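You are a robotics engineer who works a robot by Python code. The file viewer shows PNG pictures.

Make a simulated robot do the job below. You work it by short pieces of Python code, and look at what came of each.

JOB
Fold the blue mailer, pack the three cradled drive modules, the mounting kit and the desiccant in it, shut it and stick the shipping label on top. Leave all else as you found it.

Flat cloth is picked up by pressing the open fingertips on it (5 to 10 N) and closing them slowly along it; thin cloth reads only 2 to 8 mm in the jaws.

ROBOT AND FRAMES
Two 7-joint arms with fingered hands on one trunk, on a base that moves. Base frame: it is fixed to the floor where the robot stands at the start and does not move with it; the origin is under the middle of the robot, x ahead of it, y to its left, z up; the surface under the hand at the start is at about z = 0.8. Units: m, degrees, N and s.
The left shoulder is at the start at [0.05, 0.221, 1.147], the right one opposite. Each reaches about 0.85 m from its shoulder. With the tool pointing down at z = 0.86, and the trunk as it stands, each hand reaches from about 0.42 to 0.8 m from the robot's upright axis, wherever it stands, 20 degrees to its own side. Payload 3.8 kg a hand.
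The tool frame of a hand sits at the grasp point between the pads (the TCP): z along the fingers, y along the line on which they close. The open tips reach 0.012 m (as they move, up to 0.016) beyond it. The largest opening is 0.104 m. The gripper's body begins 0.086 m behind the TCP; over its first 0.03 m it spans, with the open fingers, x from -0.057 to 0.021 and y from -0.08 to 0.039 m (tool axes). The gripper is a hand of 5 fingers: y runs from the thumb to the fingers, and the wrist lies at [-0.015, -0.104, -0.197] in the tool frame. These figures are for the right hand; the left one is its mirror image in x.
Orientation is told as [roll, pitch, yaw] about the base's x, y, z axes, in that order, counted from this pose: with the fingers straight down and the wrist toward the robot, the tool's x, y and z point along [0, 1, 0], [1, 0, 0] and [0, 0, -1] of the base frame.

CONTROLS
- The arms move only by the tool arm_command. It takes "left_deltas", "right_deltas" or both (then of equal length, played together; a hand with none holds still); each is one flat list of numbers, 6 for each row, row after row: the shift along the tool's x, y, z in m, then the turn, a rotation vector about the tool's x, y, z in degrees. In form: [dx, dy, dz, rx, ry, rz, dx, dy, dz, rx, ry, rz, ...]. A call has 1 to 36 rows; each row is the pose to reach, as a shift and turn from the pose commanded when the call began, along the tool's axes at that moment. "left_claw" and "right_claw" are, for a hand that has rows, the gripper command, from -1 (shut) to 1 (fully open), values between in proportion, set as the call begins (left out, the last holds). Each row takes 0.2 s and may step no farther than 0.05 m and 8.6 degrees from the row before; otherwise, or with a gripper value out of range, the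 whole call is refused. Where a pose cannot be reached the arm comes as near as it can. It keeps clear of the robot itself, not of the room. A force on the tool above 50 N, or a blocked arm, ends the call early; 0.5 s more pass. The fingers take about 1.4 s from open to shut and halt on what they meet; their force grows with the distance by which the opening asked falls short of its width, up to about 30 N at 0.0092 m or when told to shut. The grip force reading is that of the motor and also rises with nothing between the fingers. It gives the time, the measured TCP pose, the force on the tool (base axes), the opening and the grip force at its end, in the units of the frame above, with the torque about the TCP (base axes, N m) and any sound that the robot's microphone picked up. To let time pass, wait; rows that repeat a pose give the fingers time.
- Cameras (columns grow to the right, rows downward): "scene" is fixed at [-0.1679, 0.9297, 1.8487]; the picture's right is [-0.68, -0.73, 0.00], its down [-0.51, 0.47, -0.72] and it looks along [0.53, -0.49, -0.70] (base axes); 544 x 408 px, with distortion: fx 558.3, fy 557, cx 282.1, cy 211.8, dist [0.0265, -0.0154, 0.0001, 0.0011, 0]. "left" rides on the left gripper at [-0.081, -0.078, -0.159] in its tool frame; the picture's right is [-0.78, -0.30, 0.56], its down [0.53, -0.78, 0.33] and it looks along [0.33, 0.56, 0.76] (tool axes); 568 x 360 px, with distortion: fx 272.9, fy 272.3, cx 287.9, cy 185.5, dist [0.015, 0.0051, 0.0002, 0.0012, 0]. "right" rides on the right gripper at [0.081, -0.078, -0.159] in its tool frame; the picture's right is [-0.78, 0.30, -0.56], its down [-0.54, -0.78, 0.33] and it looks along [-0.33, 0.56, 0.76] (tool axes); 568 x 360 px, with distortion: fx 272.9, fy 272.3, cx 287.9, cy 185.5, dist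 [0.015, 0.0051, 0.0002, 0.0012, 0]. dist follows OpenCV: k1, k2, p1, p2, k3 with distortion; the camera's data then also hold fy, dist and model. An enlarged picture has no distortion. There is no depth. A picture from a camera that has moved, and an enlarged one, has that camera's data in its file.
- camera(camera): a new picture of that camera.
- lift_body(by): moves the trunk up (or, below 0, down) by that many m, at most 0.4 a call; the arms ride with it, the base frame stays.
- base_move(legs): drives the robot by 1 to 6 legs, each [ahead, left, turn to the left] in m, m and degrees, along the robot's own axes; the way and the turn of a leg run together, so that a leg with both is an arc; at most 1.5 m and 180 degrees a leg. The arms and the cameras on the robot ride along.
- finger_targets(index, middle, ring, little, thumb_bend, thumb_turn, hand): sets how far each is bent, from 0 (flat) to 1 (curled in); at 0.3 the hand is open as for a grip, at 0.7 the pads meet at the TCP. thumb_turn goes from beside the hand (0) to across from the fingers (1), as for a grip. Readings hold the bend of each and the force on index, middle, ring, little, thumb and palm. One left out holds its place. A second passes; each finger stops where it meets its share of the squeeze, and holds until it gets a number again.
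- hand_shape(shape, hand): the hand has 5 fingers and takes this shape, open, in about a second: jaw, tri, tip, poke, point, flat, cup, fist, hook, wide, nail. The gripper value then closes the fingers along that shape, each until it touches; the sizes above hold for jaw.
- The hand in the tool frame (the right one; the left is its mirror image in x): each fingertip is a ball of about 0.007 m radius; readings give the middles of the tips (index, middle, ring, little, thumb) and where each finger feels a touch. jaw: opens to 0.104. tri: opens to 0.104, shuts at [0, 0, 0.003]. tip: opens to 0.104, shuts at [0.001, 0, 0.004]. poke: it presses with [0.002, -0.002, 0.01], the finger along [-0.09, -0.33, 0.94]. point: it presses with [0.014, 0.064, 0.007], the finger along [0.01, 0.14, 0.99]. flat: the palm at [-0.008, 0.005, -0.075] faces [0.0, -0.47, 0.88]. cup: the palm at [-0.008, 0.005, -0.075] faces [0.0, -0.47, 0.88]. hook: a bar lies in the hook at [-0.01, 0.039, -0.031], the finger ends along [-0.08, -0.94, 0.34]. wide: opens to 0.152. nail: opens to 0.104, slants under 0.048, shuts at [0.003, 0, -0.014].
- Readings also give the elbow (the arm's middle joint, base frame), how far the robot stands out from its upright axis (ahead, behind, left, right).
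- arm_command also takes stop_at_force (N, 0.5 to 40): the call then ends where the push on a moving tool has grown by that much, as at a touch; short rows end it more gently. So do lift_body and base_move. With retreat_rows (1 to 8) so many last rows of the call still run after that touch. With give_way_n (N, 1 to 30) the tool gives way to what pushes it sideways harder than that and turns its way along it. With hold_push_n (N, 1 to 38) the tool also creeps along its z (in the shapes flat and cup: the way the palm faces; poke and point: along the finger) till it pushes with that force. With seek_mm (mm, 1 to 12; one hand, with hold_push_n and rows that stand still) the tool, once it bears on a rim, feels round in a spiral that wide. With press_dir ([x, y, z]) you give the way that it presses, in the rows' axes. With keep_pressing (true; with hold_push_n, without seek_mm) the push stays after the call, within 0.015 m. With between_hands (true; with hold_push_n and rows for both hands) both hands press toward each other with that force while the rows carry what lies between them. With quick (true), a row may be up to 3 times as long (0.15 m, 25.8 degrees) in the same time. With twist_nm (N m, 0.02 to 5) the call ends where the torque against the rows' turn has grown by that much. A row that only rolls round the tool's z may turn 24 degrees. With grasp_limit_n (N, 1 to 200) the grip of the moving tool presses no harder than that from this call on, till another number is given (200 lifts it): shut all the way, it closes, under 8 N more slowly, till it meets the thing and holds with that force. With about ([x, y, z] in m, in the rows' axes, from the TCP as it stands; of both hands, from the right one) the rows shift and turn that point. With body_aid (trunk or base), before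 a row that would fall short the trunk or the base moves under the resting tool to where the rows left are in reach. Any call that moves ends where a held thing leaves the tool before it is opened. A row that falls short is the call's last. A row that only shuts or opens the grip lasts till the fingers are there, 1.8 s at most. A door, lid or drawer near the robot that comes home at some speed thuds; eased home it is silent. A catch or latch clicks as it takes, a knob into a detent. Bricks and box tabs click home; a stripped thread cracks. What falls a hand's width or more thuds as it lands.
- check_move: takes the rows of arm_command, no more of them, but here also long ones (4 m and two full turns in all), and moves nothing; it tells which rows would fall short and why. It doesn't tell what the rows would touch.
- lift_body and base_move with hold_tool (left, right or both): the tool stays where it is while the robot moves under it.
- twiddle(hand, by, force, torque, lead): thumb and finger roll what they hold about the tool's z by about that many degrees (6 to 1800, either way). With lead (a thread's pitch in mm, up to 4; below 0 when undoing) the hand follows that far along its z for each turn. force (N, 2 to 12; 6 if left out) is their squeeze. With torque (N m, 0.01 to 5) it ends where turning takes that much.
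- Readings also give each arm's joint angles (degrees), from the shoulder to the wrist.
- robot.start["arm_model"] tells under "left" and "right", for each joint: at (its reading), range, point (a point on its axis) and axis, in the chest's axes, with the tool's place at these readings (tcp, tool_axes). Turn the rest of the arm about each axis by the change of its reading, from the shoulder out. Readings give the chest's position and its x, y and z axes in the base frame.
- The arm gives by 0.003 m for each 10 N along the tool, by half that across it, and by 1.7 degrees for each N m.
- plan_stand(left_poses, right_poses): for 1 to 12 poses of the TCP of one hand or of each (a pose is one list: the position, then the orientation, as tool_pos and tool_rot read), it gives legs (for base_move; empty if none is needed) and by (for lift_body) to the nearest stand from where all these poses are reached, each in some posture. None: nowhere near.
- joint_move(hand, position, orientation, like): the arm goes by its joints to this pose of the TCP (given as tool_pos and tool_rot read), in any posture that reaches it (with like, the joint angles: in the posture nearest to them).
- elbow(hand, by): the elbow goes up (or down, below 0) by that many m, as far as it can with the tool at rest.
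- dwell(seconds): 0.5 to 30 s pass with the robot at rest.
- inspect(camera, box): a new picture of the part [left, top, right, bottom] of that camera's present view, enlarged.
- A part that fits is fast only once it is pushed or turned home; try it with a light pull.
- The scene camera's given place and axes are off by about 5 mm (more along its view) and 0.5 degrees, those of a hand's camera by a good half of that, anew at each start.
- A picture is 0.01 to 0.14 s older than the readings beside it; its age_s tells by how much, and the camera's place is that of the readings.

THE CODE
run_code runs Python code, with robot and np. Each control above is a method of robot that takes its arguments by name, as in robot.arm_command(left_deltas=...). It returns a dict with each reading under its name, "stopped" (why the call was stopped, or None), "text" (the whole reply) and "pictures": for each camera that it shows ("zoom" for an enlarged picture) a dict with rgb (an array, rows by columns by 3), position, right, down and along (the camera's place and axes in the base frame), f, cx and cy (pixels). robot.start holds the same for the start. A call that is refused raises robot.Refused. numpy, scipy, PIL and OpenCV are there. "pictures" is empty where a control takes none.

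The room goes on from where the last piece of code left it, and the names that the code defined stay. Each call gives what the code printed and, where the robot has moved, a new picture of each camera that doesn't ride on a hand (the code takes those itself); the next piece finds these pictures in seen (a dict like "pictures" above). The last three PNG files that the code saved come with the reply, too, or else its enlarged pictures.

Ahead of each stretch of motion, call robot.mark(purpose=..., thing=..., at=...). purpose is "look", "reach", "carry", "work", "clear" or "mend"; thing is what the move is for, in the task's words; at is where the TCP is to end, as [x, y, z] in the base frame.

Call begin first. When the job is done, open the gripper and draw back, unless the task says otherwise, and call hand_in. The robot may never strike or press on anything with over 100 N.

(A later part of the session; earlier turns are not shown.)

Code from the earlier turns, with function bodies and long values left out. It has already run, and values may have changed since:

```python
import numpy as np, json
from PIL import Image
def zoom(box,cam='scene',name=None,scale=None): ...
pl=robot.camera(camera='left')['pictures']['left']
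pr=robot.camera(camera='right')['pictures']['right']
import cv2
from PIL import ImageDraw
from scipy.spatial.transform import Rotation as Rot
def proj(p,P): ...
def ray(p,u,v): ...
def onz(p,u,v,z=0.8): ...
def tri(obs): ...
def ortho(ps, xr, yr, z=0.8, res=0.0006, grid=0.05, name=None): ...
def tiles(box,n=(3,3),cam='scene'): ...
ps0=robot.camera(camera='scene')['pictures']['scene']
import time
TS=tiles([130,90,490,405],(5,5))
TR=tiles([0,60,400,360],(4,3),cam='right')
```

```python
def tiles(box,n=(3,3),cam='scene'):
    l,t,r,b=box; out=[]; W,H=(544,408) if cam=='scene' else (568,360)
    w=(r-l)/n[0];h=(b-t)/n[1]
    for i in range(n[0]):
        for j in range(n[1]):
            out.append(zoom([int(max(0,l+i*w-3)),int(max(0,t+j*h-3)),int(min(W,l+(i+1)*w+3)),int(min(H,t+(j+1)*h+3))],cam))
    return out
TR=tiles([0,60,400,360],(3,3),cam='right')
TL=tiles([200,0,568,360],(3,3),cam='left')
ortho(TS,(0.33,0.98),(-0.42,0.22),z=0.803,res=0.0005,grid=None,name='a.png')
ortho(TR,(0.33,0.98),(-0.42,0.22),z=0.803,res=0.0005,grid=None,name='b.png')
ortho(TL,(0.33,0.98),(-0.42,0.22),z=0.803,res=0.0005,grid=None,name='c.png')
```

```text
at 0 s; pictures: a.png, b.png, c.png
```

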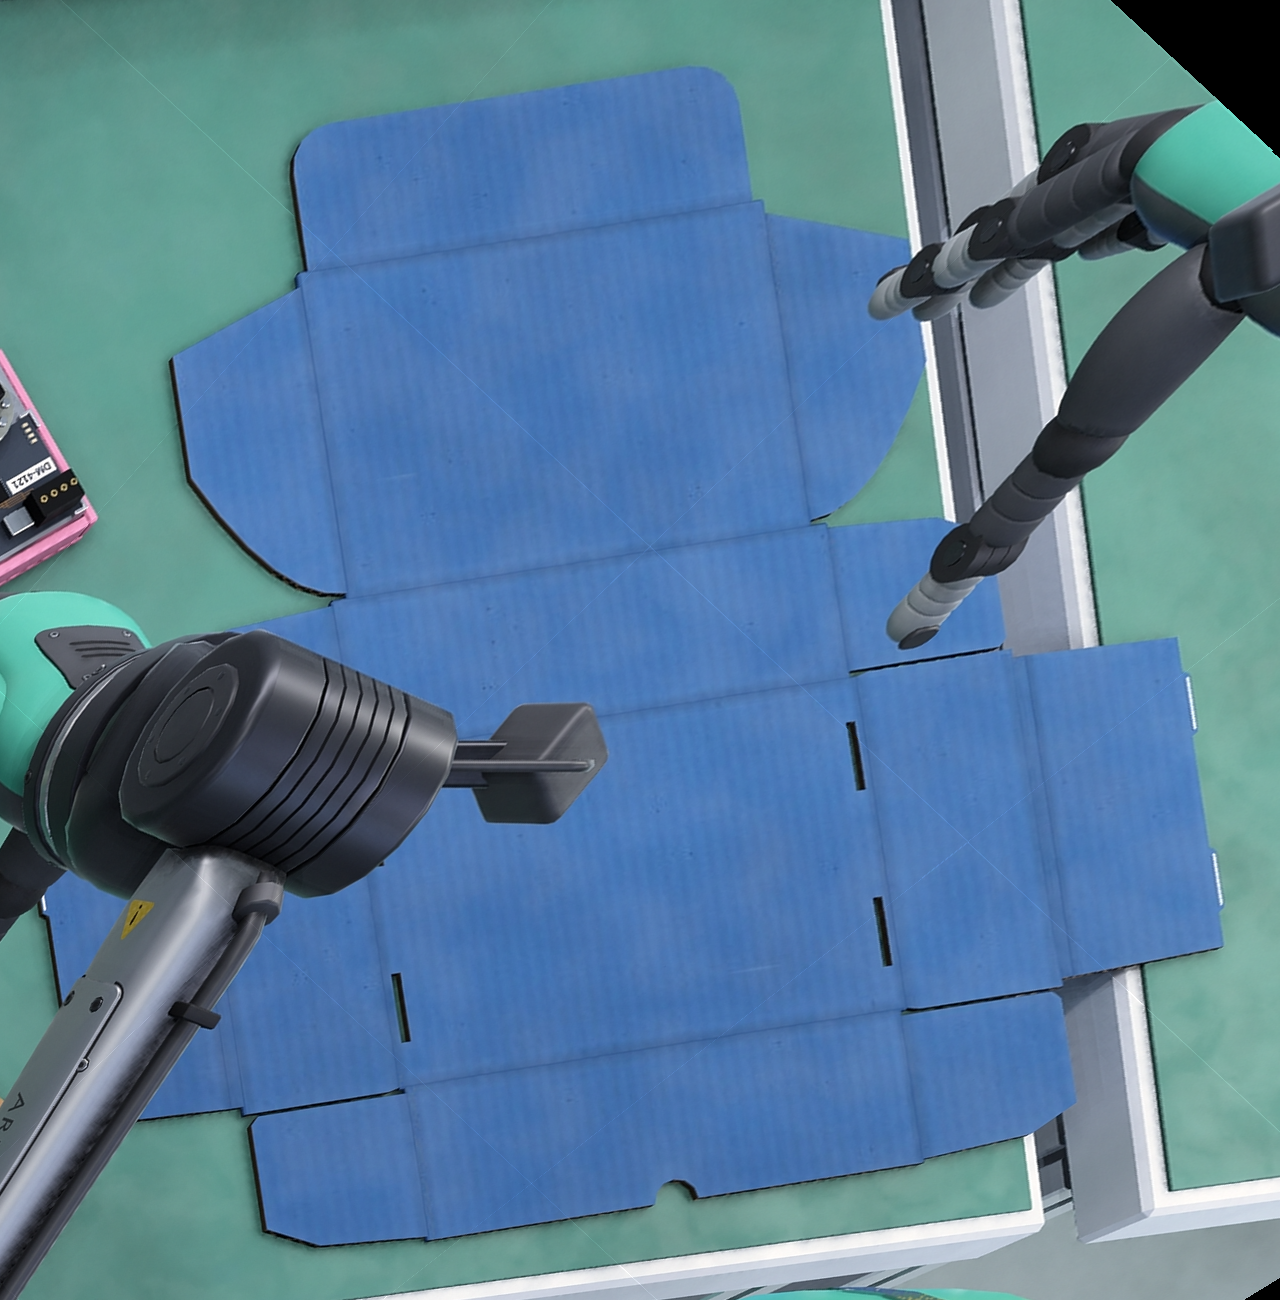

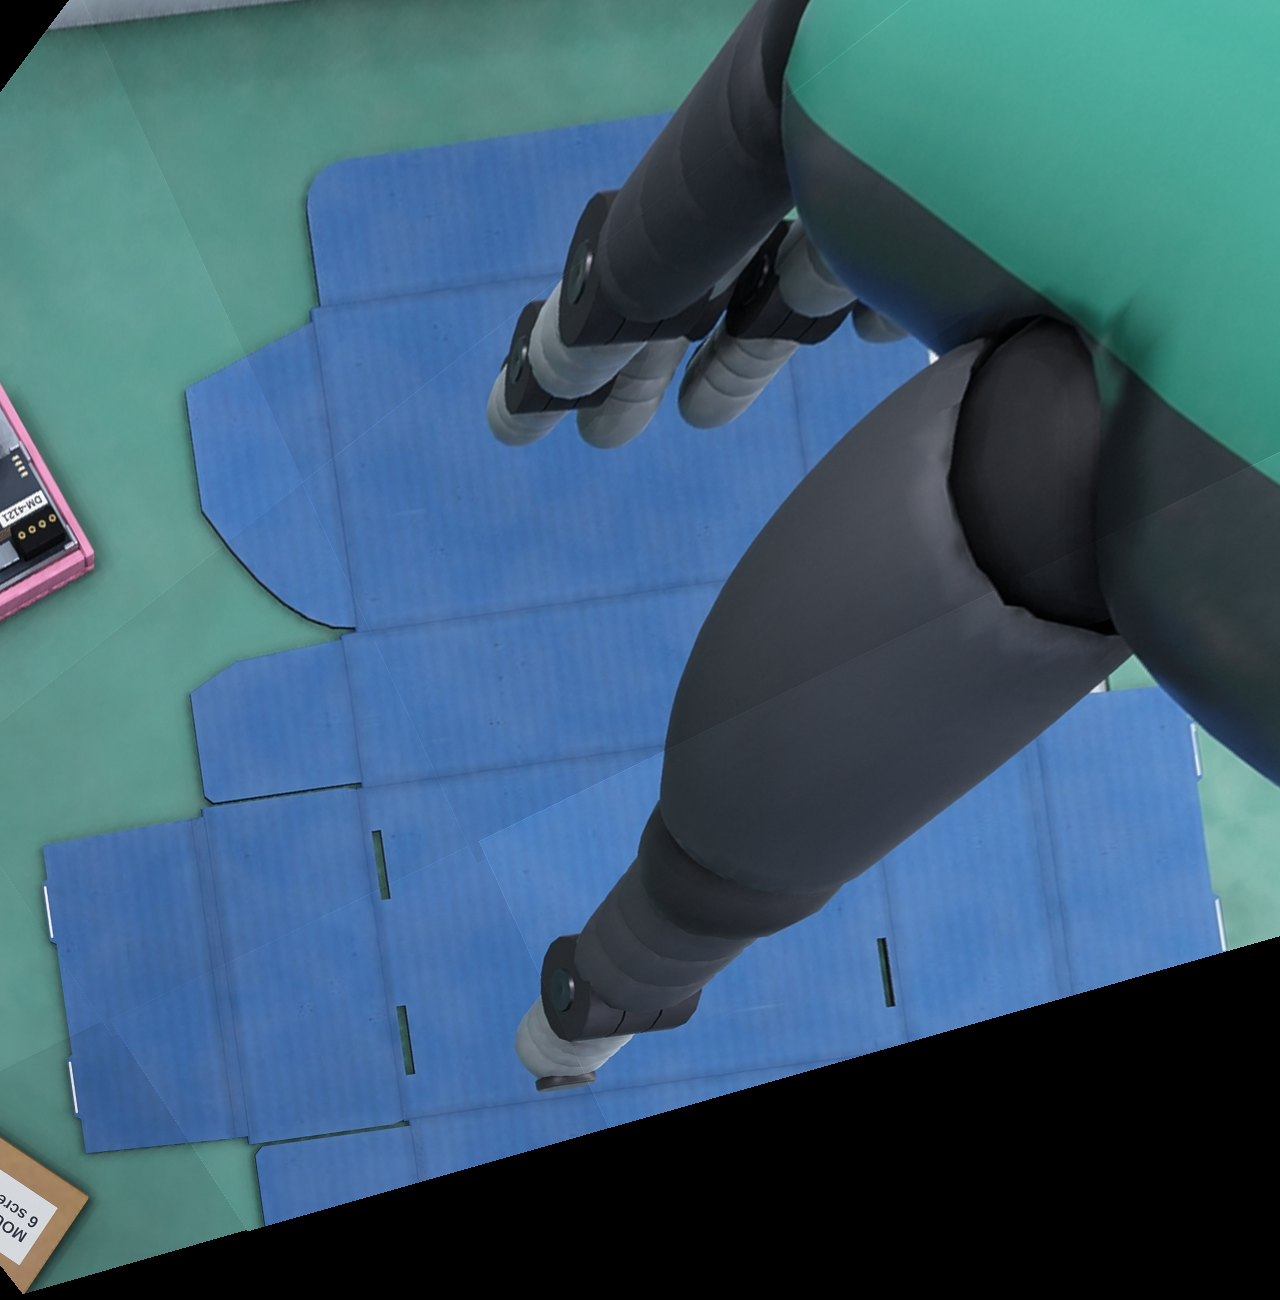

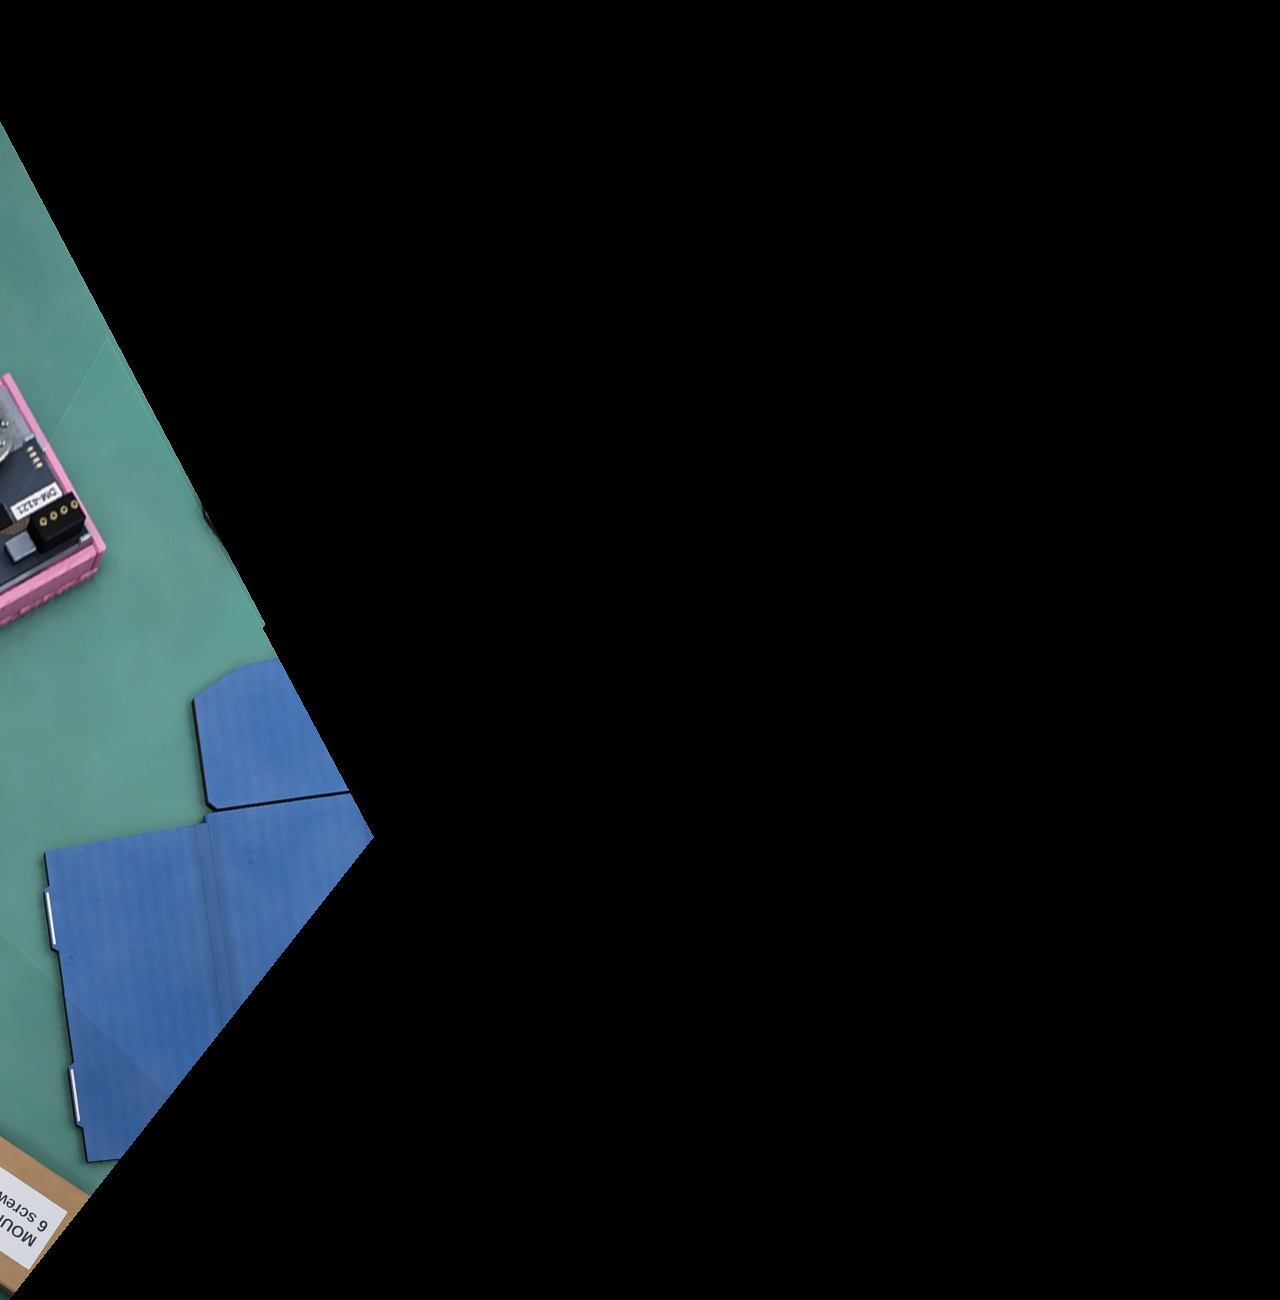

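```python
from scipy.optimize import least_squares
R0=np.array([[0,1,0],[1,0,0],[0,0,-1.]]).T
def rpy2R(r): return Rot.from_euler('xyz',r,degrees=True).as_matrix()@R0
def R2rpy(R): return Rot.from_matrix(R@R0.T).as_euler('xyz',degrees=True)
S=robot.start
def o2w(c,r): return np.array([0.98-r*0.0005,0.22-c*0.0005,0.803])
cams={'s':ps0,'r':pr,'l':pl}
obs=[ # name, side, cam, col,row
('lidc',1,'s',298,273),('lidc',1,'r',312,309),('lidc',-1,'s',763,200),
('dustc',1,'s',173,358),('dustc',1,'r',185,387),
('dustk',1,'s',190,478),('dustk',1,'r',202,511),
('rwtop',1,'s',331,602),('rwtop',1,'r',342,635),('rwtop',-1,'s',828,523),
('slotf_ro',1,'s',391,974),('slotf_ro',1,'r',396,1007),('slotf_fi',1,'s',410,1041),('slotf_fi',1,'r',415,1073),
('slotf_ri',-1,'s',873,898),('slotf_ri',-1,'r',877,939),('slotf_fo',-1,'s',892,965),('slotf_fo',-1,'r',895,1005),
('slotf_ri',1,'s',400,973),('slotf_ri',1,'r',405,1006),('slotf_fo',1,'r',406,1074),('slotf_ro',-1,'s',882,897),
('slotr_ri',-1,'s',846,723),('slotr_fo',-1,'s',865,789),('slotr_ri',1,'r',381,830),('slotr_fo',1,'r',382,899),
('notchf',1,'s',404,1090),('notchf',1,'r',409,1123),('notchf',-1,'s',901,1012),
('notchr',1,'r',361,785),('notchr',-1,'s',850,673),
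('wallf',1,'s',243,1113),('wallf',1,'r',249,1144),('wallf',-1,'s',1063,986),
('wallr',1,'r',202,809),('wallr',1,'l',206,815),('wallr',-1,'s',1011,650),
('tabr_r',-1,'s',1186,677),('tabr_r',-1,'r',1194,725),('tabr_r',1,'r',45,887),('tabr_r',1,'l',48,893),
('tabf_f',1,'r',77,1112),('tabf_f',1,'l',80,1120),('tabf_f',-1,'s',1220,904),
('innr',1,'r',44,845),('innr',1,'l',46,852),('innr',-1,'s',1177,638),
('innf',1,'r',86,1152),('innf',1,'l',88,1160),('innf',-1,'s',1223,945),
('earr',1,'r',190,693),('earr',1,'l',195,699),
('earf',1,'s',266,1229),('earf',-1,'s',1076,1103),('earf2',1,'s',316,1244),
('fwtop',1,'s',425,1240),('fwtop',-1,'s',923,1162),
('tuck',1,'s',331,123),('tuck',-1,'s',693,67),
]
names=sorted(set(o[0] for o in obs))
# fingertips seen by the scene camera
zA=zoom([315,70,405,145]); zB=zoom([235,195,325,270])
def tipw(s,hand,i): return np.array(s[hand+'_tool_pos'])+rpy2R(s[hand+'_tool_rot'])@np.array(s[hand+'_fingertips'][i])
ft=[(ray(zA,625/1.8,660/1.8),tipw(S,'right',4)),(ray(zA,232/1.8,460/1.8),tipw(S,'right',0)),(ray(zB,718/1.8,600/1.8),tipw(S,'left',4)),(ray(zB,224/1.8,345/1.8),tipw(S,'left',1))]
def res(x,ret=False):
    c={'s':x[0:6],'r':x[6:12],'l':x[12:18]}; bx,by,th,zt=x[18:22]; uv=x[22:].reshape(-1,2)
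    out=[]
    U=np.array([np.cos(th),np.sin(th),0]);V=np.array([-np.sin(th),np.cos(th),0])
    for n,sd,cm,cc,rr in obs:
        p=cams[cm]; d=o2w(cc,rr)-p['position']; d=Rot.from_rotvec(c[cm][3:]).apply(d); o=p['position']+c[cm][:3]
        X=o+d*(zt-o[2])/d[2]; u,v=uv[names.index(n)]
        out+=list((X-(np.array([bx,by,zt])+u*U+sd*v*V))[:2]/0.0008)
    for d,P in ft:
        d=Rot.from_rotvec(c['s'][3:]).apply(d); w=P-(ps0['position']+c['s'][:3]); out+=list((w-d*(w@d))/0.002)
    out+=list(c['s'][:3]/0.005)+list(c['s'][3:]/np.radians(0.5))
    for k in 'rl': out+=list(c[k][:3]/0.002)+list(c[k][3:]/np.radians(0.3))
    out.append((zt-0.803)/0.005)
    out.append((uv[names.index('innr')][0]+uv[names.index('innf')][0])/1e-4)
    return np.array(out)
x0=np.r_[np.zeros(18),0.51,-0.1,0.15,0.803,np.zeros(2*len(names))]
sol=least_squares(res,x0); x=sol.x
print('cost',sol.cost,len(sol.fun)); print(np.round(x[:18].reshape(3,6)*[1000,1000,1000,57.3,57.3,57.3],2)); print(x[18:22],np.degrees(x[20]))
for n,q in zip(names,x[22:].reshape(-1,2)): print(n,np.round(q*1000,1))
print(np.round(sol.fun[2*len(obs):2*len(obs)+12],1))
BA=x.copy()
```

```text
cost 23.913649764721985 150
[[ 2.33 -6.97  1.73  0.18  0.33 -0.61]
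 [-0.93 -1.01  1.49  0.06  0.19  0.15]
 [ 1.6  -0.73 -0.27 -0.05 -0.07  0.15]]
[ 0.51810359 -0.09496665  0.142766    0.80767178] 8.179889040655548
dustc [290.6 183.6]
dustk [229.9 183.9]
earf [-142.3  202.3]
earf2 [-153.4  178.5]
earr [141.4 201.9]
fwtop [-159.6  124.4]
innf [-76.7 285.5]
innr [ 76.7 284.9]
lidc [321.2 115.9]
notchf [-84.8 124.2]
notchr [ 84.5 124.1]
rwtop [159.1 123.9]
slotf_fi [-61.  117.9]
slotf_fo [-60.8 122.5]
slotf_ri [-27.1 118.1]
slotf_ro [-27.1 122.6]
slotr_fo [ 26.9 122.3]
slotr_ri [ 60.7 118. ]
tabf_f [-56.5 287. ]
tabr_r [ 56.4 287.1]
tuck [391.7  90.1]
wallf [-84.1 204.6]
wallr [ 83.6 204.1]
[ 0.5  0.2  0.2  1.1  0.3  0.7  0.5  1.8 -0.9 -1.6 -3.7  1. ]
at 0 s; pictures: 075_zoom.png, 076_zoom.png
```

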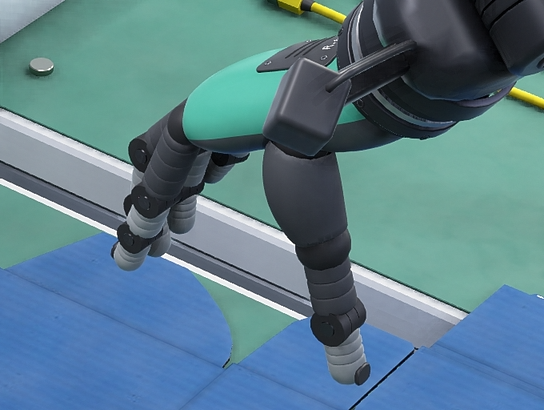

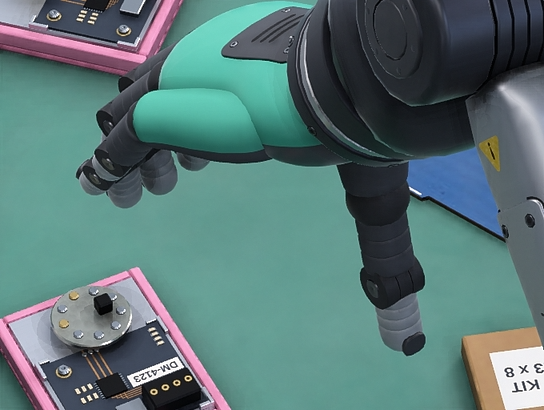

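```python
np.set_printoptions(precision=4,suppress=True,linewidth=160)
CORR={'scene':BA[0:6].copy()}
for h,sl in (('right',slice(6,12)),('left',slice(12,18))):
    R=rpy2R(S[h+'_tool_rot']); CORR[h]=np.r_[R.T@BA[sl][:3],R.T@BA[sl][3:]]
ST={'s':S}
def fix(p,cam):
    q=dict(p); c=CORR[cam]
    if cam=='scene': dp,dr=c[:3],c[3:]
    else:
        R=rpy2R(ST['s'][cam+'_tool_rot']); dp,dr=R@c[:3],R@c[3:]
    M=Rot.from_rotvec(dr).as_matrix(); q['position']=p['position']+dp
    for k in ('right','down','along'): q[k]=M@p[k]
    q['raw']={k:p[k] for k in ('position','right','down','along')}
    return q
def Z(box,cam='scene',name=None,scale=1.8): return fix(zoom(box,cam,name,scale),cam)
def C(cam,name=None,scale=2):
    p=robot.camera(camera=cam)['pictures'][cam]
    if name: Image.fromarray(p['rgb']).resize((int(p['rgb'].shape[1]*scale),int(p['rgb'].shape[0]*scale)),Image.LANCZOS).save(name)
    return fix(p,cam)
zAf=fix(zA,'scene'); zr=Z([220,280,310,355],'right'); prf=fix(pr,'right')
Rr=rpy2R(S['right_tool_rot']); Pr=np.array(S['right_tool_pos'])
def ontool(p,u,v,xt):
    o=Rr.T@(p['position']-Pr); d=Rr.T@ray(p,u,v); return o+d*(xt-o[0])/d[0]
for n,(u,v),xt in [('thumb tip',(625,660),0),('thumb nail',(653,672),0),('nail end',(650,692),0),('thumb IP side',(583,595),0.009),('thumb mcp',(580,450),0),('thumb base',(540,290),0),('idx tip',(232,460),0.0055),('idx dip side',(232,428),0.014),('idx pip side',(258,362),0.017),('idx mcp',(325,215),0.012),('cam',(545,190),0.085),('flange',(700,130),-0.015)]:
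    print(n,ontool(zAf,u/1.8,v/1.8,xt))
X,e=tri([(zAf,583/1.8,595/1.8),(zr,430/1.8,245/1.8)]); print('IP',Rr.T@(X-Pr),e)
X,e=tri([(zAf,625/1.8,660/1.8),(zr,365/1.8,400/1.8)]); print('tip',Rr.T@(X-Pr),e)
print(proj(zr,tipw(S,'right',4))*1.8)
Z([325,85,365,125],name='a.png'); Z([355,110,390,145],name='b.png'); Z([270,130,370,210],'right',name='c.png');
```

```text
thumb tip [-0.     -0.0608  0.0019]
thumb nail [ 0.     -0.0689  0.0009]
nail end [ 0.     -0.0689  0.0065]
thumb IP side [ 0.009  -0.0532 -0.0167]
thumb mcp [ 0.     -0.0405 -0.0451]
thumb base [ 0.     -0.0239 -0.0791]
idx tip [0.0055 0.0556 0.004 ]
idx dip side [ 0.014   0.0493 -0.0123]
idx pip side [ 0.017   0.0406 -0.0363]
idx mcp [ 0.012   0.029  -0.0789]
cam [ 0.085  -0.0849 -0.1693]
flange [-0.015  -0.0493 -0.1247]
IP [ 0.0097 -0.0537 -0.0173] [array([0.1, 0. ]), array([-0.1, -0.5])]
tip [ 0.0009 -0.0612  0.0013] [array([-0.6,  0.2]), array([1. , 1.7])]
[385.3953 378.5514]
at 0 s; pictures: a.png, b.png, c.png
```

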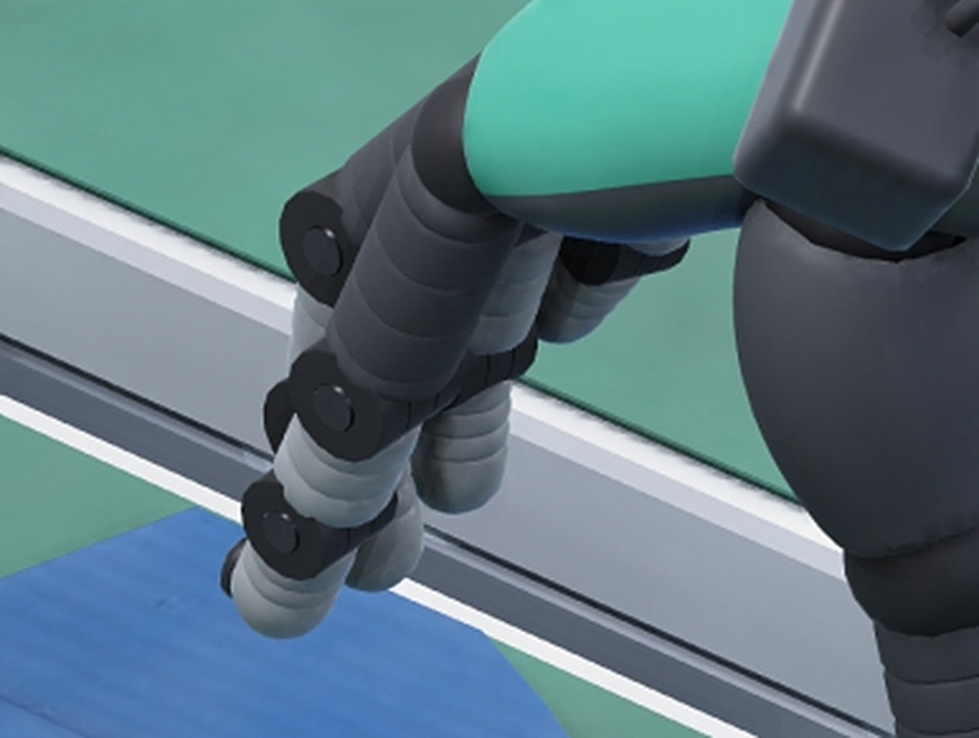

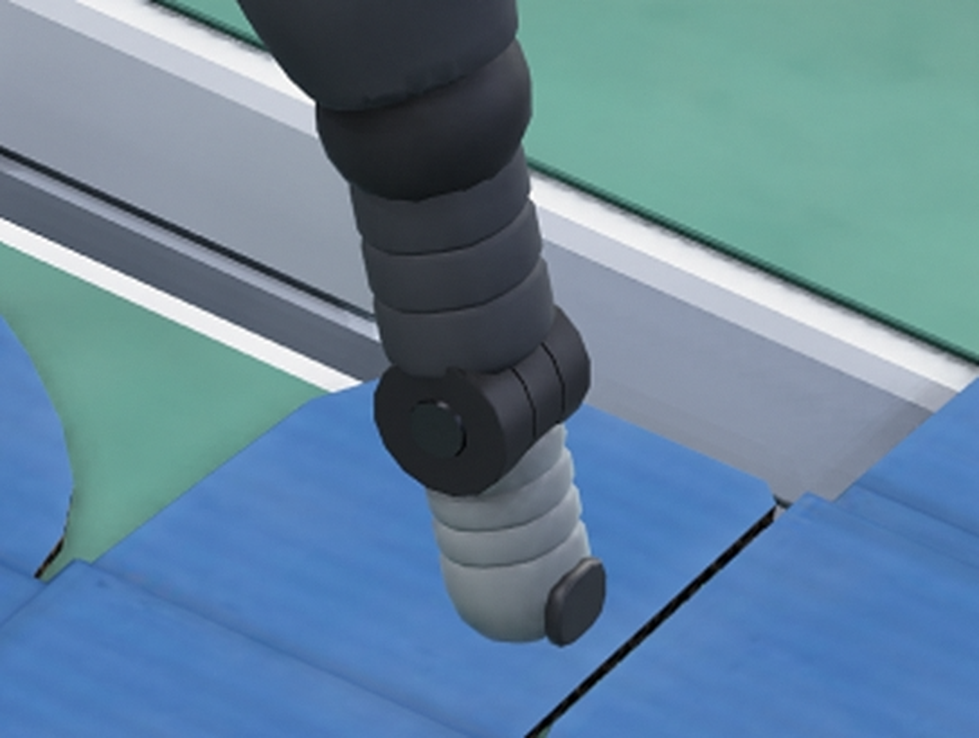

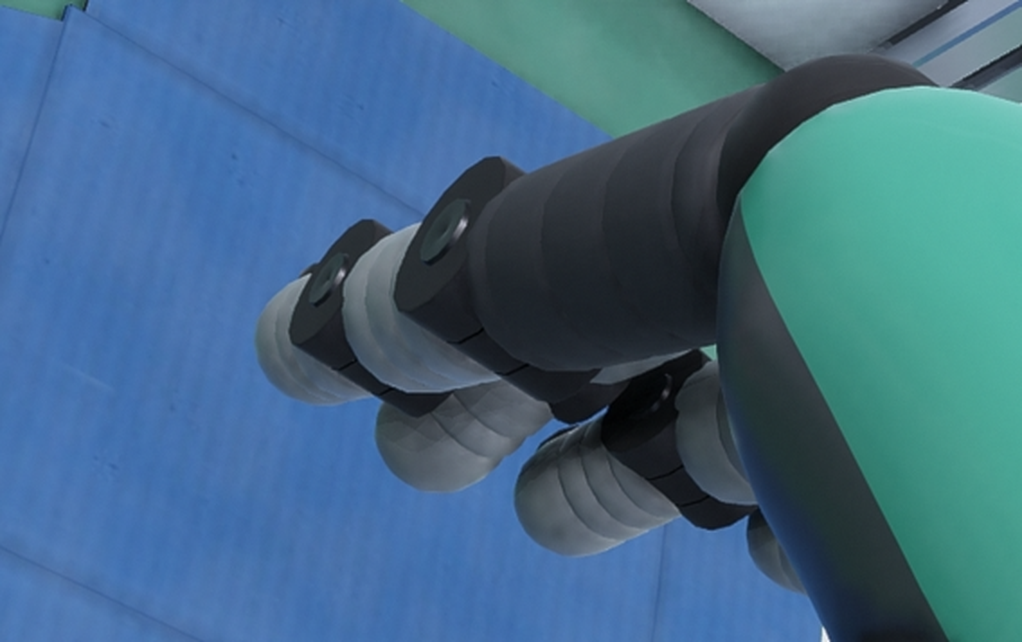

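```python
AM=S['arm_model']
def rotm(a,deg):
    a=np.asarray(a,float); a=a/np.linalg.norm(a); t=np.radians(deg); K=np.array([[0,-a[2],a[1]],[a[2],0,-a[0]],[-a[1],a[0],0]])
    return np.eye(3)+np.sin(t)*K+(1-np.cos(t))*K@K
def orth(M):
    u,s,vt=np.linalg.svd(M); return u@vt
def chest(s=None):
    s=s or ST['s']; return np.array(s['chest position']),orth(np.array(s['chest axes']).T)
def fk(h,q,ch=None):
    m=AM[h]; cp,cR=ch or chest(); R=cR.copy(); t=cp.copy(); pts=[];ax=[]
    for i in range(7):
        p=np.array(m['point'][i]); a=np.array(m['axis'][i]); pts.append(R@p+t); ax.append(R@a)
        Ri=rotm(a,q[i]-m['at'][i]); t=t+R@(p-Ri@p); R=R@Ri
    return R@np.array(m['tcp'])+t, R@orth(np.array(m['tool_axes']).T), np.array(pts), np.array(ax)
def ik(h,P,R,q0,ch=None,it=60,margin=4):
    q=np.array(q0,float); rg=np.array(AM[h]['range']); lo,hi=rg[:,0]+margin,rg[:,1]-margin; mid=(lo+hi)/2
    for k in range(it):
        p,r,pts,ax=fk(h,q,ch); e=np.r_[P-p,0.2*Rot.from_matrix(R@r.T).as_rotvec()]
        if np.linalg.norm(e)<2e-4 and k>3: break
        J=np.vstack([np.cross(ax,p-pts).T,0.2*ax.T]); 
        w=np.clip(np.minimum(q-lo,hi-q)/20,0.02,1)
        Jw=J*w; Ji=w[:,None]*(Jw.T@np.linalg.inv(Jw@Jw.T+1e-5*np.eye(6)))
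        g=-0.03*((q-mid)/(hi-lo)*2)**5
        dq=Ji@e+(np.eye(7)-np.linalg.pinv(J)@J)@g
        dq=np.degrees(dq); dq*=min(1,12/max(1e-9,np.abs(dq).max())); q=np.clip(q+dq,lo,hi)
    p,r,pts,ax=fk(h,q,ch)
    return q,np.linalg.norm(P-p),np.degrees(np.linalg.norm(Rot.from_matrix(R@r.T).as_rotvec())),pts
for h in ('left','right'):
    p,r,pts,ax=fk(h,S[h+'_joint angles']); print(p,R2rpy(r),pts[3],pts[5], r.T@ax[6])
BOX={'c':np.array([0.5181,-0.0950]),'th':8.18}
ZT=0.805
def BR(): return rotm([0,0,1],BOX['th'])
def B(u,v,z=0): return np.r_[BOX['c'],ZT]+BR()@np.array([u,v,z])
def toB(P): return BR().T@(np.asarray(P)-np.r_[BOX['c'],ZT])
def orthoB(ps,ur,vr,z=0.003,res=0.0005,grid=0.05,name=None):
    us=np.arange(ur[1],ur[0],-res); vs=np.arange(vr[1],vr[0],-res)
    X,Y=np.meshgrid(us,vs,indexing='ij'); P=np.stack([X,Y,np.full_like(X,z)],-1)@BR().T+B(0,0,0)
    out=np.zeros(X.shape+(3,),np.uint8)
    if isinstance(ps,dict): ps=[ps]
    for p in ps:
        uv=proj(p,P).astype(np.float32); h,w=p['rgb'].shape[:2]
        m=(uv[...,0]>=0)&(uv[...,0]<w-1)&(uv[...,1]>=0)&(uv[...,1]<h-1)
        o=cv2.remap(p['rgb'],uv[...,0],uv[...,1],cv2.INTER_CUBIC); out[m]=o[m]
    im=Image.fromarray(out); d=ImageDraw.Draw(im,'RGBA')
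    if grid:
        for gx in np.arange(np.ceil(ur[0]/grid)*grid,ur[1],grid):
            r=(ur[1]-gx)/res; d.line([(0,r),(im.width,r)],fill=(255,255,0,60)); d.text((2,r),f'{gx:.2f}',fill=(255,255,0,255))
        for gy in np.arange(np.ceil(vr[0]/grid)*grid,vr[1],grid):
            c=(vr[1]-gy)/res; d.line([(c,0),(c,im.height)],fill=(255,255,0,60)); d.text((c+2,2),f'{gy:.2f}',fill=(255,255,0,255))
    if name: im.save(name)
    return im
TSf=[fix(p,'scene') for p in TS]; TLf=[fix(p,'left') for p in TL]; TRf=[fix(p,'right') for p in TR]
orthoB(TSf,(-0.25,0.40),(0.2,0.9),z=0.018,res=0.0007,name='a.png')
orthoB(TLf,(-0.25,0.40),(0.2,0.9),z=0.018,res=0.0007,name='b.png')
orthoB(fix(ps0,'scene'),(-0.3,0.6),(-0.5,0.5),z=0.002,res=0.001,name='c.png');
```

```text
[0.3784 0.4086 1.0358] [ 0.0328 -0.0574 -0.0876] [0.0158 0.4927 1.0403] [0.2738 0.4236 1.233 ] [ 0.     -0.6018 -0.7986]
[0.4844 0.0808 1.0955] [-0.0032 -0.0189  0.0571] [ 0.3269 -0.2546  1.2377] [0.3799 0.0658 1.2927] [-0.      0.6018  0.7986]
at 0 s; pictures: a.png, b.png, c.png
```

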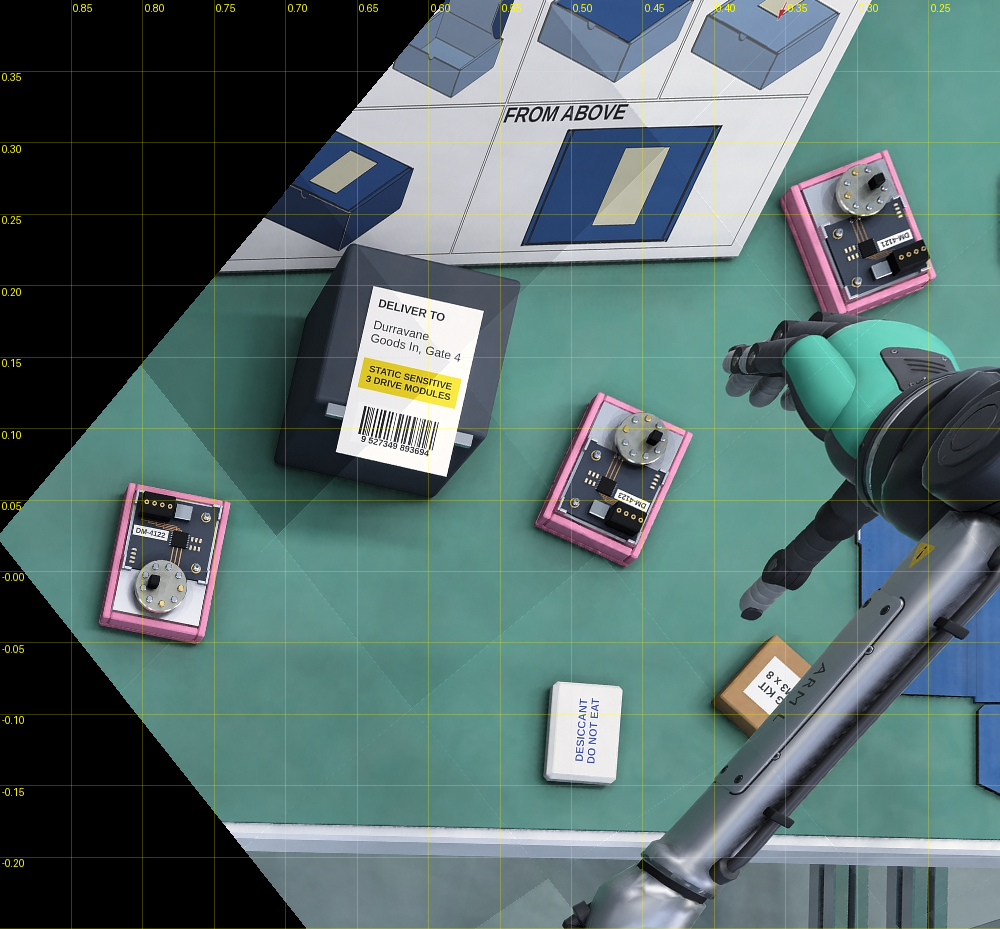

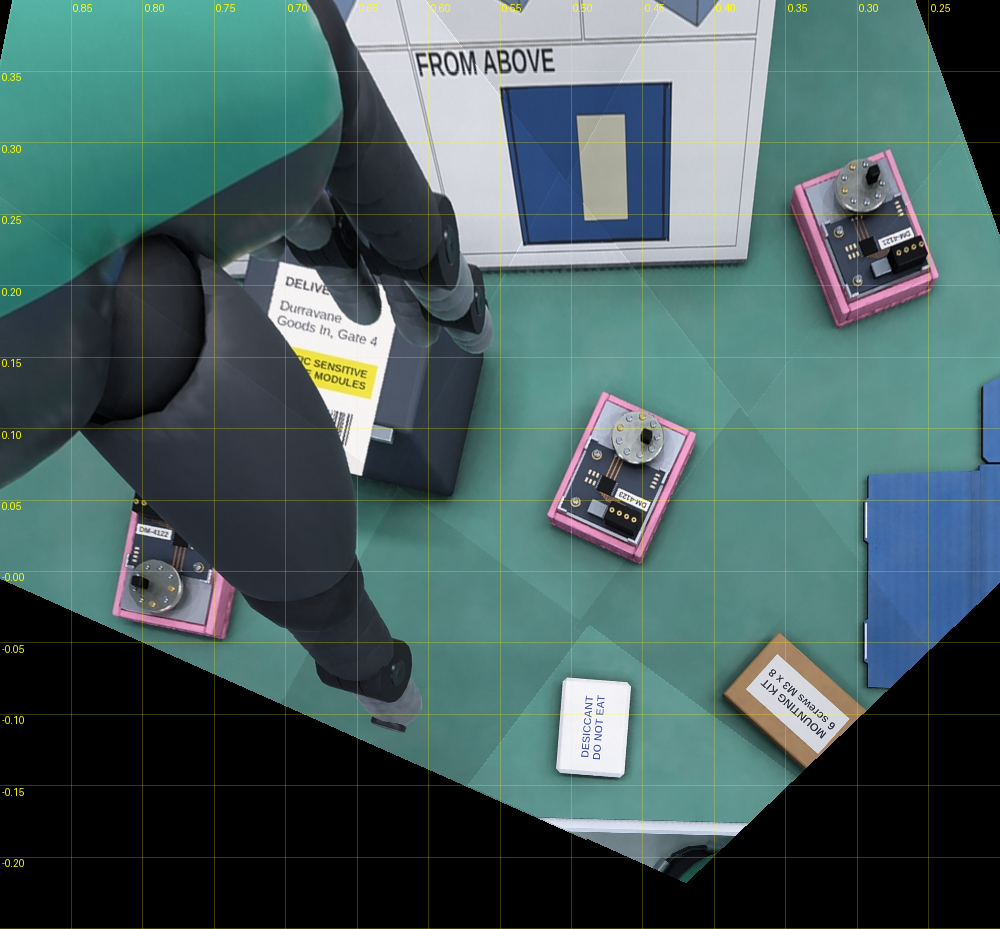

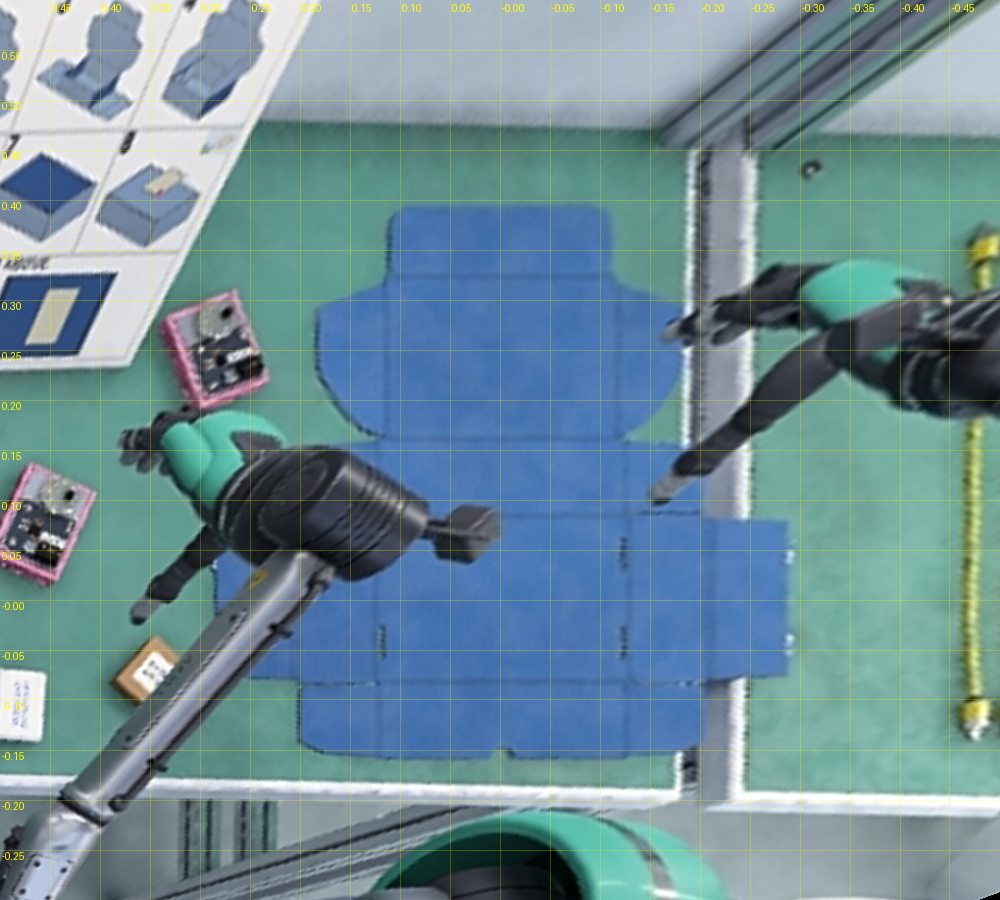

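```python
def RB(roll=0,pitch=0,yaw=0): return BR()@rpy2R([roll,pitch,yaw])
def stand(D,v=0,turn=0,dz=0):
    Rb=rotm([0,0,1],BOX['th']+turn); o=B(-D,v); o[2]=0
    cp,cR=chest(S); return o+Rb@(cp-np.array([0,0.0045,0]))+[0,0,dz],Rb@cR
def mir(h,p): p=np.array(p,float); return p*[-1,1,1] if h=='left' else p
THUMB=np.array([0,-0.0595,0.002])
qL=np.array(S['left_joint angles']); qR=np.array(S['right_joint angles'])
qRn=np.array([-18.2,63.1,57.0,130.7,75.4,-91.0,17.0])
def best(h,P,R,ch,n=25,seed=0,show=True,top=3):
    rs=np.random.RandomState(seed); rg=np.array(AM[h]['range']); out=[]
    for i in range(n):
        q,ep,er,pts=ik(h,P,R,rs.uniform(rg[:,0],rg[:,1])*0.7,ch)
        if ep<0.001 and er<0.5: out.append((np.minimum(q-rg[:,0],rg[:,1]-q).min(),q,pts))
    out.sort(key=lambda t:-t[0])
    if show:
        for m,q,pts in out[:top]: print('   ',round(m),np.round(q),'elbow',np.round(toB(pts[3]),2))
    return out
def follow(h,poses,q0,ch,n=8):
    q=np.array(q0,float); p,r,_,_=fk(h,q,ch); out=[]
    for P,R in poses:
        rv=Rot.from_matrix(R@r.T).as_rotvec()
        for t in np.linspace(0,1,n+1)[1:]:
            q,ep,er,pts=ik(h,p+(P-p)*t,Rot.from_rotvec(rv*t).as_matrix()@r,q,ch,it=15)
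        p,r=P,R; out.append((q.copy(),ep,er,pts))
        print('  ',h,np.round(q),round(ep,4),round(er,1),'elbow',np.round(toB(pts[3]),2),'wrist',np.round(toB(pts[5]),2))
    return out
for D in (0.6,0.66,0.72):
    ch=stand(D); print(D)
    R=RB(0,-78,0); follow('right',[(B(-0.17,-0.06,0.009)-R@THUMB,R),(B(-0.06,-0.06,0.06)-RB(0,-65,0)@THUMB,RB(0,-65,0))],qR,ch)
    follow('left',[(B(0.03,0.06,0.012),RB(0,0,-60))],qL,ch)
print(robot.plan_stand(right_poses=[list(B(-0.17,-0.06,0.009)-R@THUMB)+list(R2rpy(R))],left_poses=[list(B(0.03,0.06,0.012))+list(R2rpy(RB(0,0,-60)))]))
```

```text
0.6
   right [ 116.  -19. -143.  122. -154.  111.   -9.] 0.1035 31.3 elbow [-0.29 -0.11  0.4 ] wrist [-0.4   0.    0.12]
   right [ 120.   -5. -143.  111. -160.  104.  -24.] 0.0563 12.1 elbow [-0.27 -0.18  0.42] wrist [-0.28 -0.    0.15]
   left [-62. 143.  47.  79. 141. -21. -44.] 0.1243 15.0 elbow [-0.31  0.37  0.41] wrist [-0.04  0.25  0.28]
0.66
   right [ 111.  -14. -143.  112. -160.  111.  -17.] 0.1063 25.3 elbow [-0.33 -0.14  0.38] wrist [-0.41  0.02  0.1 ]
   right [ 117.   -3. -143.  100. -160.   94.  -28.] 0.0514 15.2 elbow [-0.33 -0.19  0.41] wrist [-0.28  0.    0.15]
   left [-62. 143.  48.  69. 150. -23. -52.] 0.1811 21.8 elbow [-0.37  0.37  0.41] wrist [-0.07  0.29  0.3 ]
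0.72
   right [ 107.  -11. -143.   99. -160.  111.  -20.] 0.0813 23.2 elbow [-0.39 -0.15  0.36] wrist [-0.41  0.04  0.09]
   right [ 113.   -2. -143.   86. -160.   83.  -31.] 0.0426 18.0 elbow [-0.38 -0.2   0.39] wrist [-0.27  0.    0.16]
   left [-62. 143.  48.  61. 156. -24. -58.] 0.2388 28.6 elbow [-0.43  0.37  0.41] wrist [-0.12  0.33  0.33]
{'stopped': None, 'text': 'legs: []\nby: 0.0', 'legs': [], 'by': 0.0, 'pictures': {}}
at 0 s; pictures: scene
```

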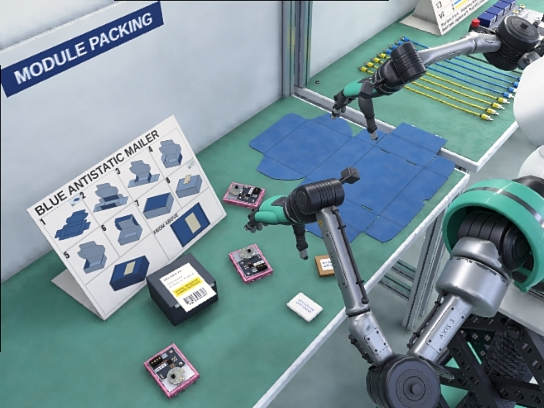

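```python
def ik(h,P,R,q0,ch=None,it=60,margin=3,kn=0.04):
    q=np.array(q0,float); rg=np.array(AM[h]['range']); lo,hi=rg[:,0]+margin,rg[:,1]-margin
    for k in range(it):
        p,r,pts,ax=fk(h,q,ch); e=np.r_[P-p,0.2*Rot.from_matrix(R@r.T).as_rotvec()]
        if np.linalg.norm(e)<2e-4 and k>3: break
        J=np.vstack([np.cross(ax,p-pts).T,0.2*ax.T])
        g=kn*(np.exp(-(q-lo)/20)-np.exp(-(hi-q)/20))*(1 if k<it-5 else 0)
        free=np.ones(7,bool)
        for _ in range(4):
            Jf=J*free; Ji=Jf.T@np.linalg.inv(Jf@Jf.T+2e-5*np.eye(6))
            dq=np.degrees(Ji@e+(np.diag(free*1.)-np.linalg.pinv(Jf)@Jf)@g)
            bad=free&(((q<=lo+1e-6)&(dq<0))|((q>=hi-1e-6)&(dq>0)))
            if not bad.any(): break
            free&=~bad
        dq*=min(1,12/max(1e-9,np.abs(dq).max())); q=np.clip(q+dq,lo,hi)
    p,r,pts,ax=fk(h,q,ch)
    return q,np.linalg.norm(P-p),np.degrees(np.linalg.norm(Rot.from_matrix(R@r.T).as_rotvec())),pts
for D in (0.6,0.7):
    ch=stand(D); print(D)
    R=RB(0,-78,0); print('scoop'); best('right',B(-0.17,-0.06,0.009)-R@THUMB,R,ch,top=6)
    print('hold');best('left',B(0.03,0.06,0.012),RB(0,0,-60),ch,top=6)
    follow('right',[(B(-0.17,-0.06,0.009)-R@THUMB,R),(B(-0.06,-0.06,0.06)-RB(0,-65,0)@THUMB,RB(0,-65,0))],qR,ch)
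    follow('left',[(B(0.03,0.06,0.012),RB(0,0,-60))],qL,ch)
```

```text
0.6
scoop
    34 [-11.  15. -37. 110.  50.  49. -58.] elbow [-0.62 -0.28  0.06]
    34 [-11.  15. -37. 110.  50.  49. -58.] elbow [-0.62 -0.28  0.06]
    34 [ -4.  23. -46. 110.  62.  57. -65.] elbow [-0.59 -0.32  0.07]
    34 [  8.  31. -59. 110.  74.  68. -70.] elbow [-0.54 -0.35  0.08]
    34 [  -7.   19.  -42.  110. -123.  -53.  118.] elbow [-0.6  -0.3   0.06]
    34 [   5.   29.  -56.  110. -109.  -65.  111.] elbow [-0.55 -0.35  0.07]
hold
    41 [ 60.  18. -43.  63.  64. -68. -36.] elbow [-0.31  0.29  0.18]
    40 [ 60.  17. -41.  63.  63. -68. -37.] elbow [-0.31  0.28  0.18]
    38 [ 58.  15. -37.  63.  59. -70. -38.] elbow [-0.31  0.28  0.18]
    37 [ 57.  14. -35.  63.  58. -71. -38.] elbow [-0.32  0.27  0.17]
    24 [ 79.  27. -79.  63. -87.  51. 148.] elbow [-0.29  0.32  0.25]
    22 [ 51.  -1. -10.  63.  34. -81. -49.] elbow [-0.33  0.21  0.15]
   right [ 116.   -4. -144.  123. -161.  112.  -28.] 0.0478 25.9 elbow [-0.27 -0.19  0.41] wrist [-0.35 -0.03  0.13]
   right [ 118.   -1. -144.  110. -161.  104.  -32.] 0.022 12.9 elbow [-0.27 -0.2   0.42] wrist [-0.26 -0.02  0.14]
   left [-63. 144.  44.  91. 132. -14. -37.] 0.0649 9.4 elbow [-0.31  0.37  0.4 ] wrist [-0.09  0.2   0.23]
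0.7
scoop
    48 [ 22.  26. -58.  96.  81.  62. -65.] elbow [-0.57 -0.33  0.08]
    48 [ 23.  26. -59.  96. -97. -63. 114.] elbow [-0.57 -0.33  0.08]
    48 [ 24.  27. -61.  96. -96. -65. 114.] elbow [-0.56 -0.33  0.08]
    40 [ 10.  17. -43.  96.  66.  50. -61.] elbow [-0.62 -0.29  0.06]
    38 [   8.   15.  -40.   96. -117.  -48.  120.] elbow [-0.63 -0.28  0.05]
    34 [  5.  11. -35.  96.  57.  44. -57.] elbow [-0.64 -0.26  0.05]
hold
   right [ 108.   -6. -144.  103. -161.  112.  -30.] 0.0346 22.6 elbow [-0.36 -0.18  0.37] wrist [-0.38  0.01  0.1 ]
   right [ 114.   -1. -144.   89. -161.   87.  -38.] 0.0208 15.8 elbow [-0.36 -0.2   0.4 ] wrist [-0.26 -0.01  0.15]
   left [-63. 144.  45.  86. 139. -10. -45.] 0.1228 17.6 elbow [-0.41  0.37  0.4 ] wrist [-0.16  0.22  0.24]
at 0 s; pictures: none, as the robot has not moved
```

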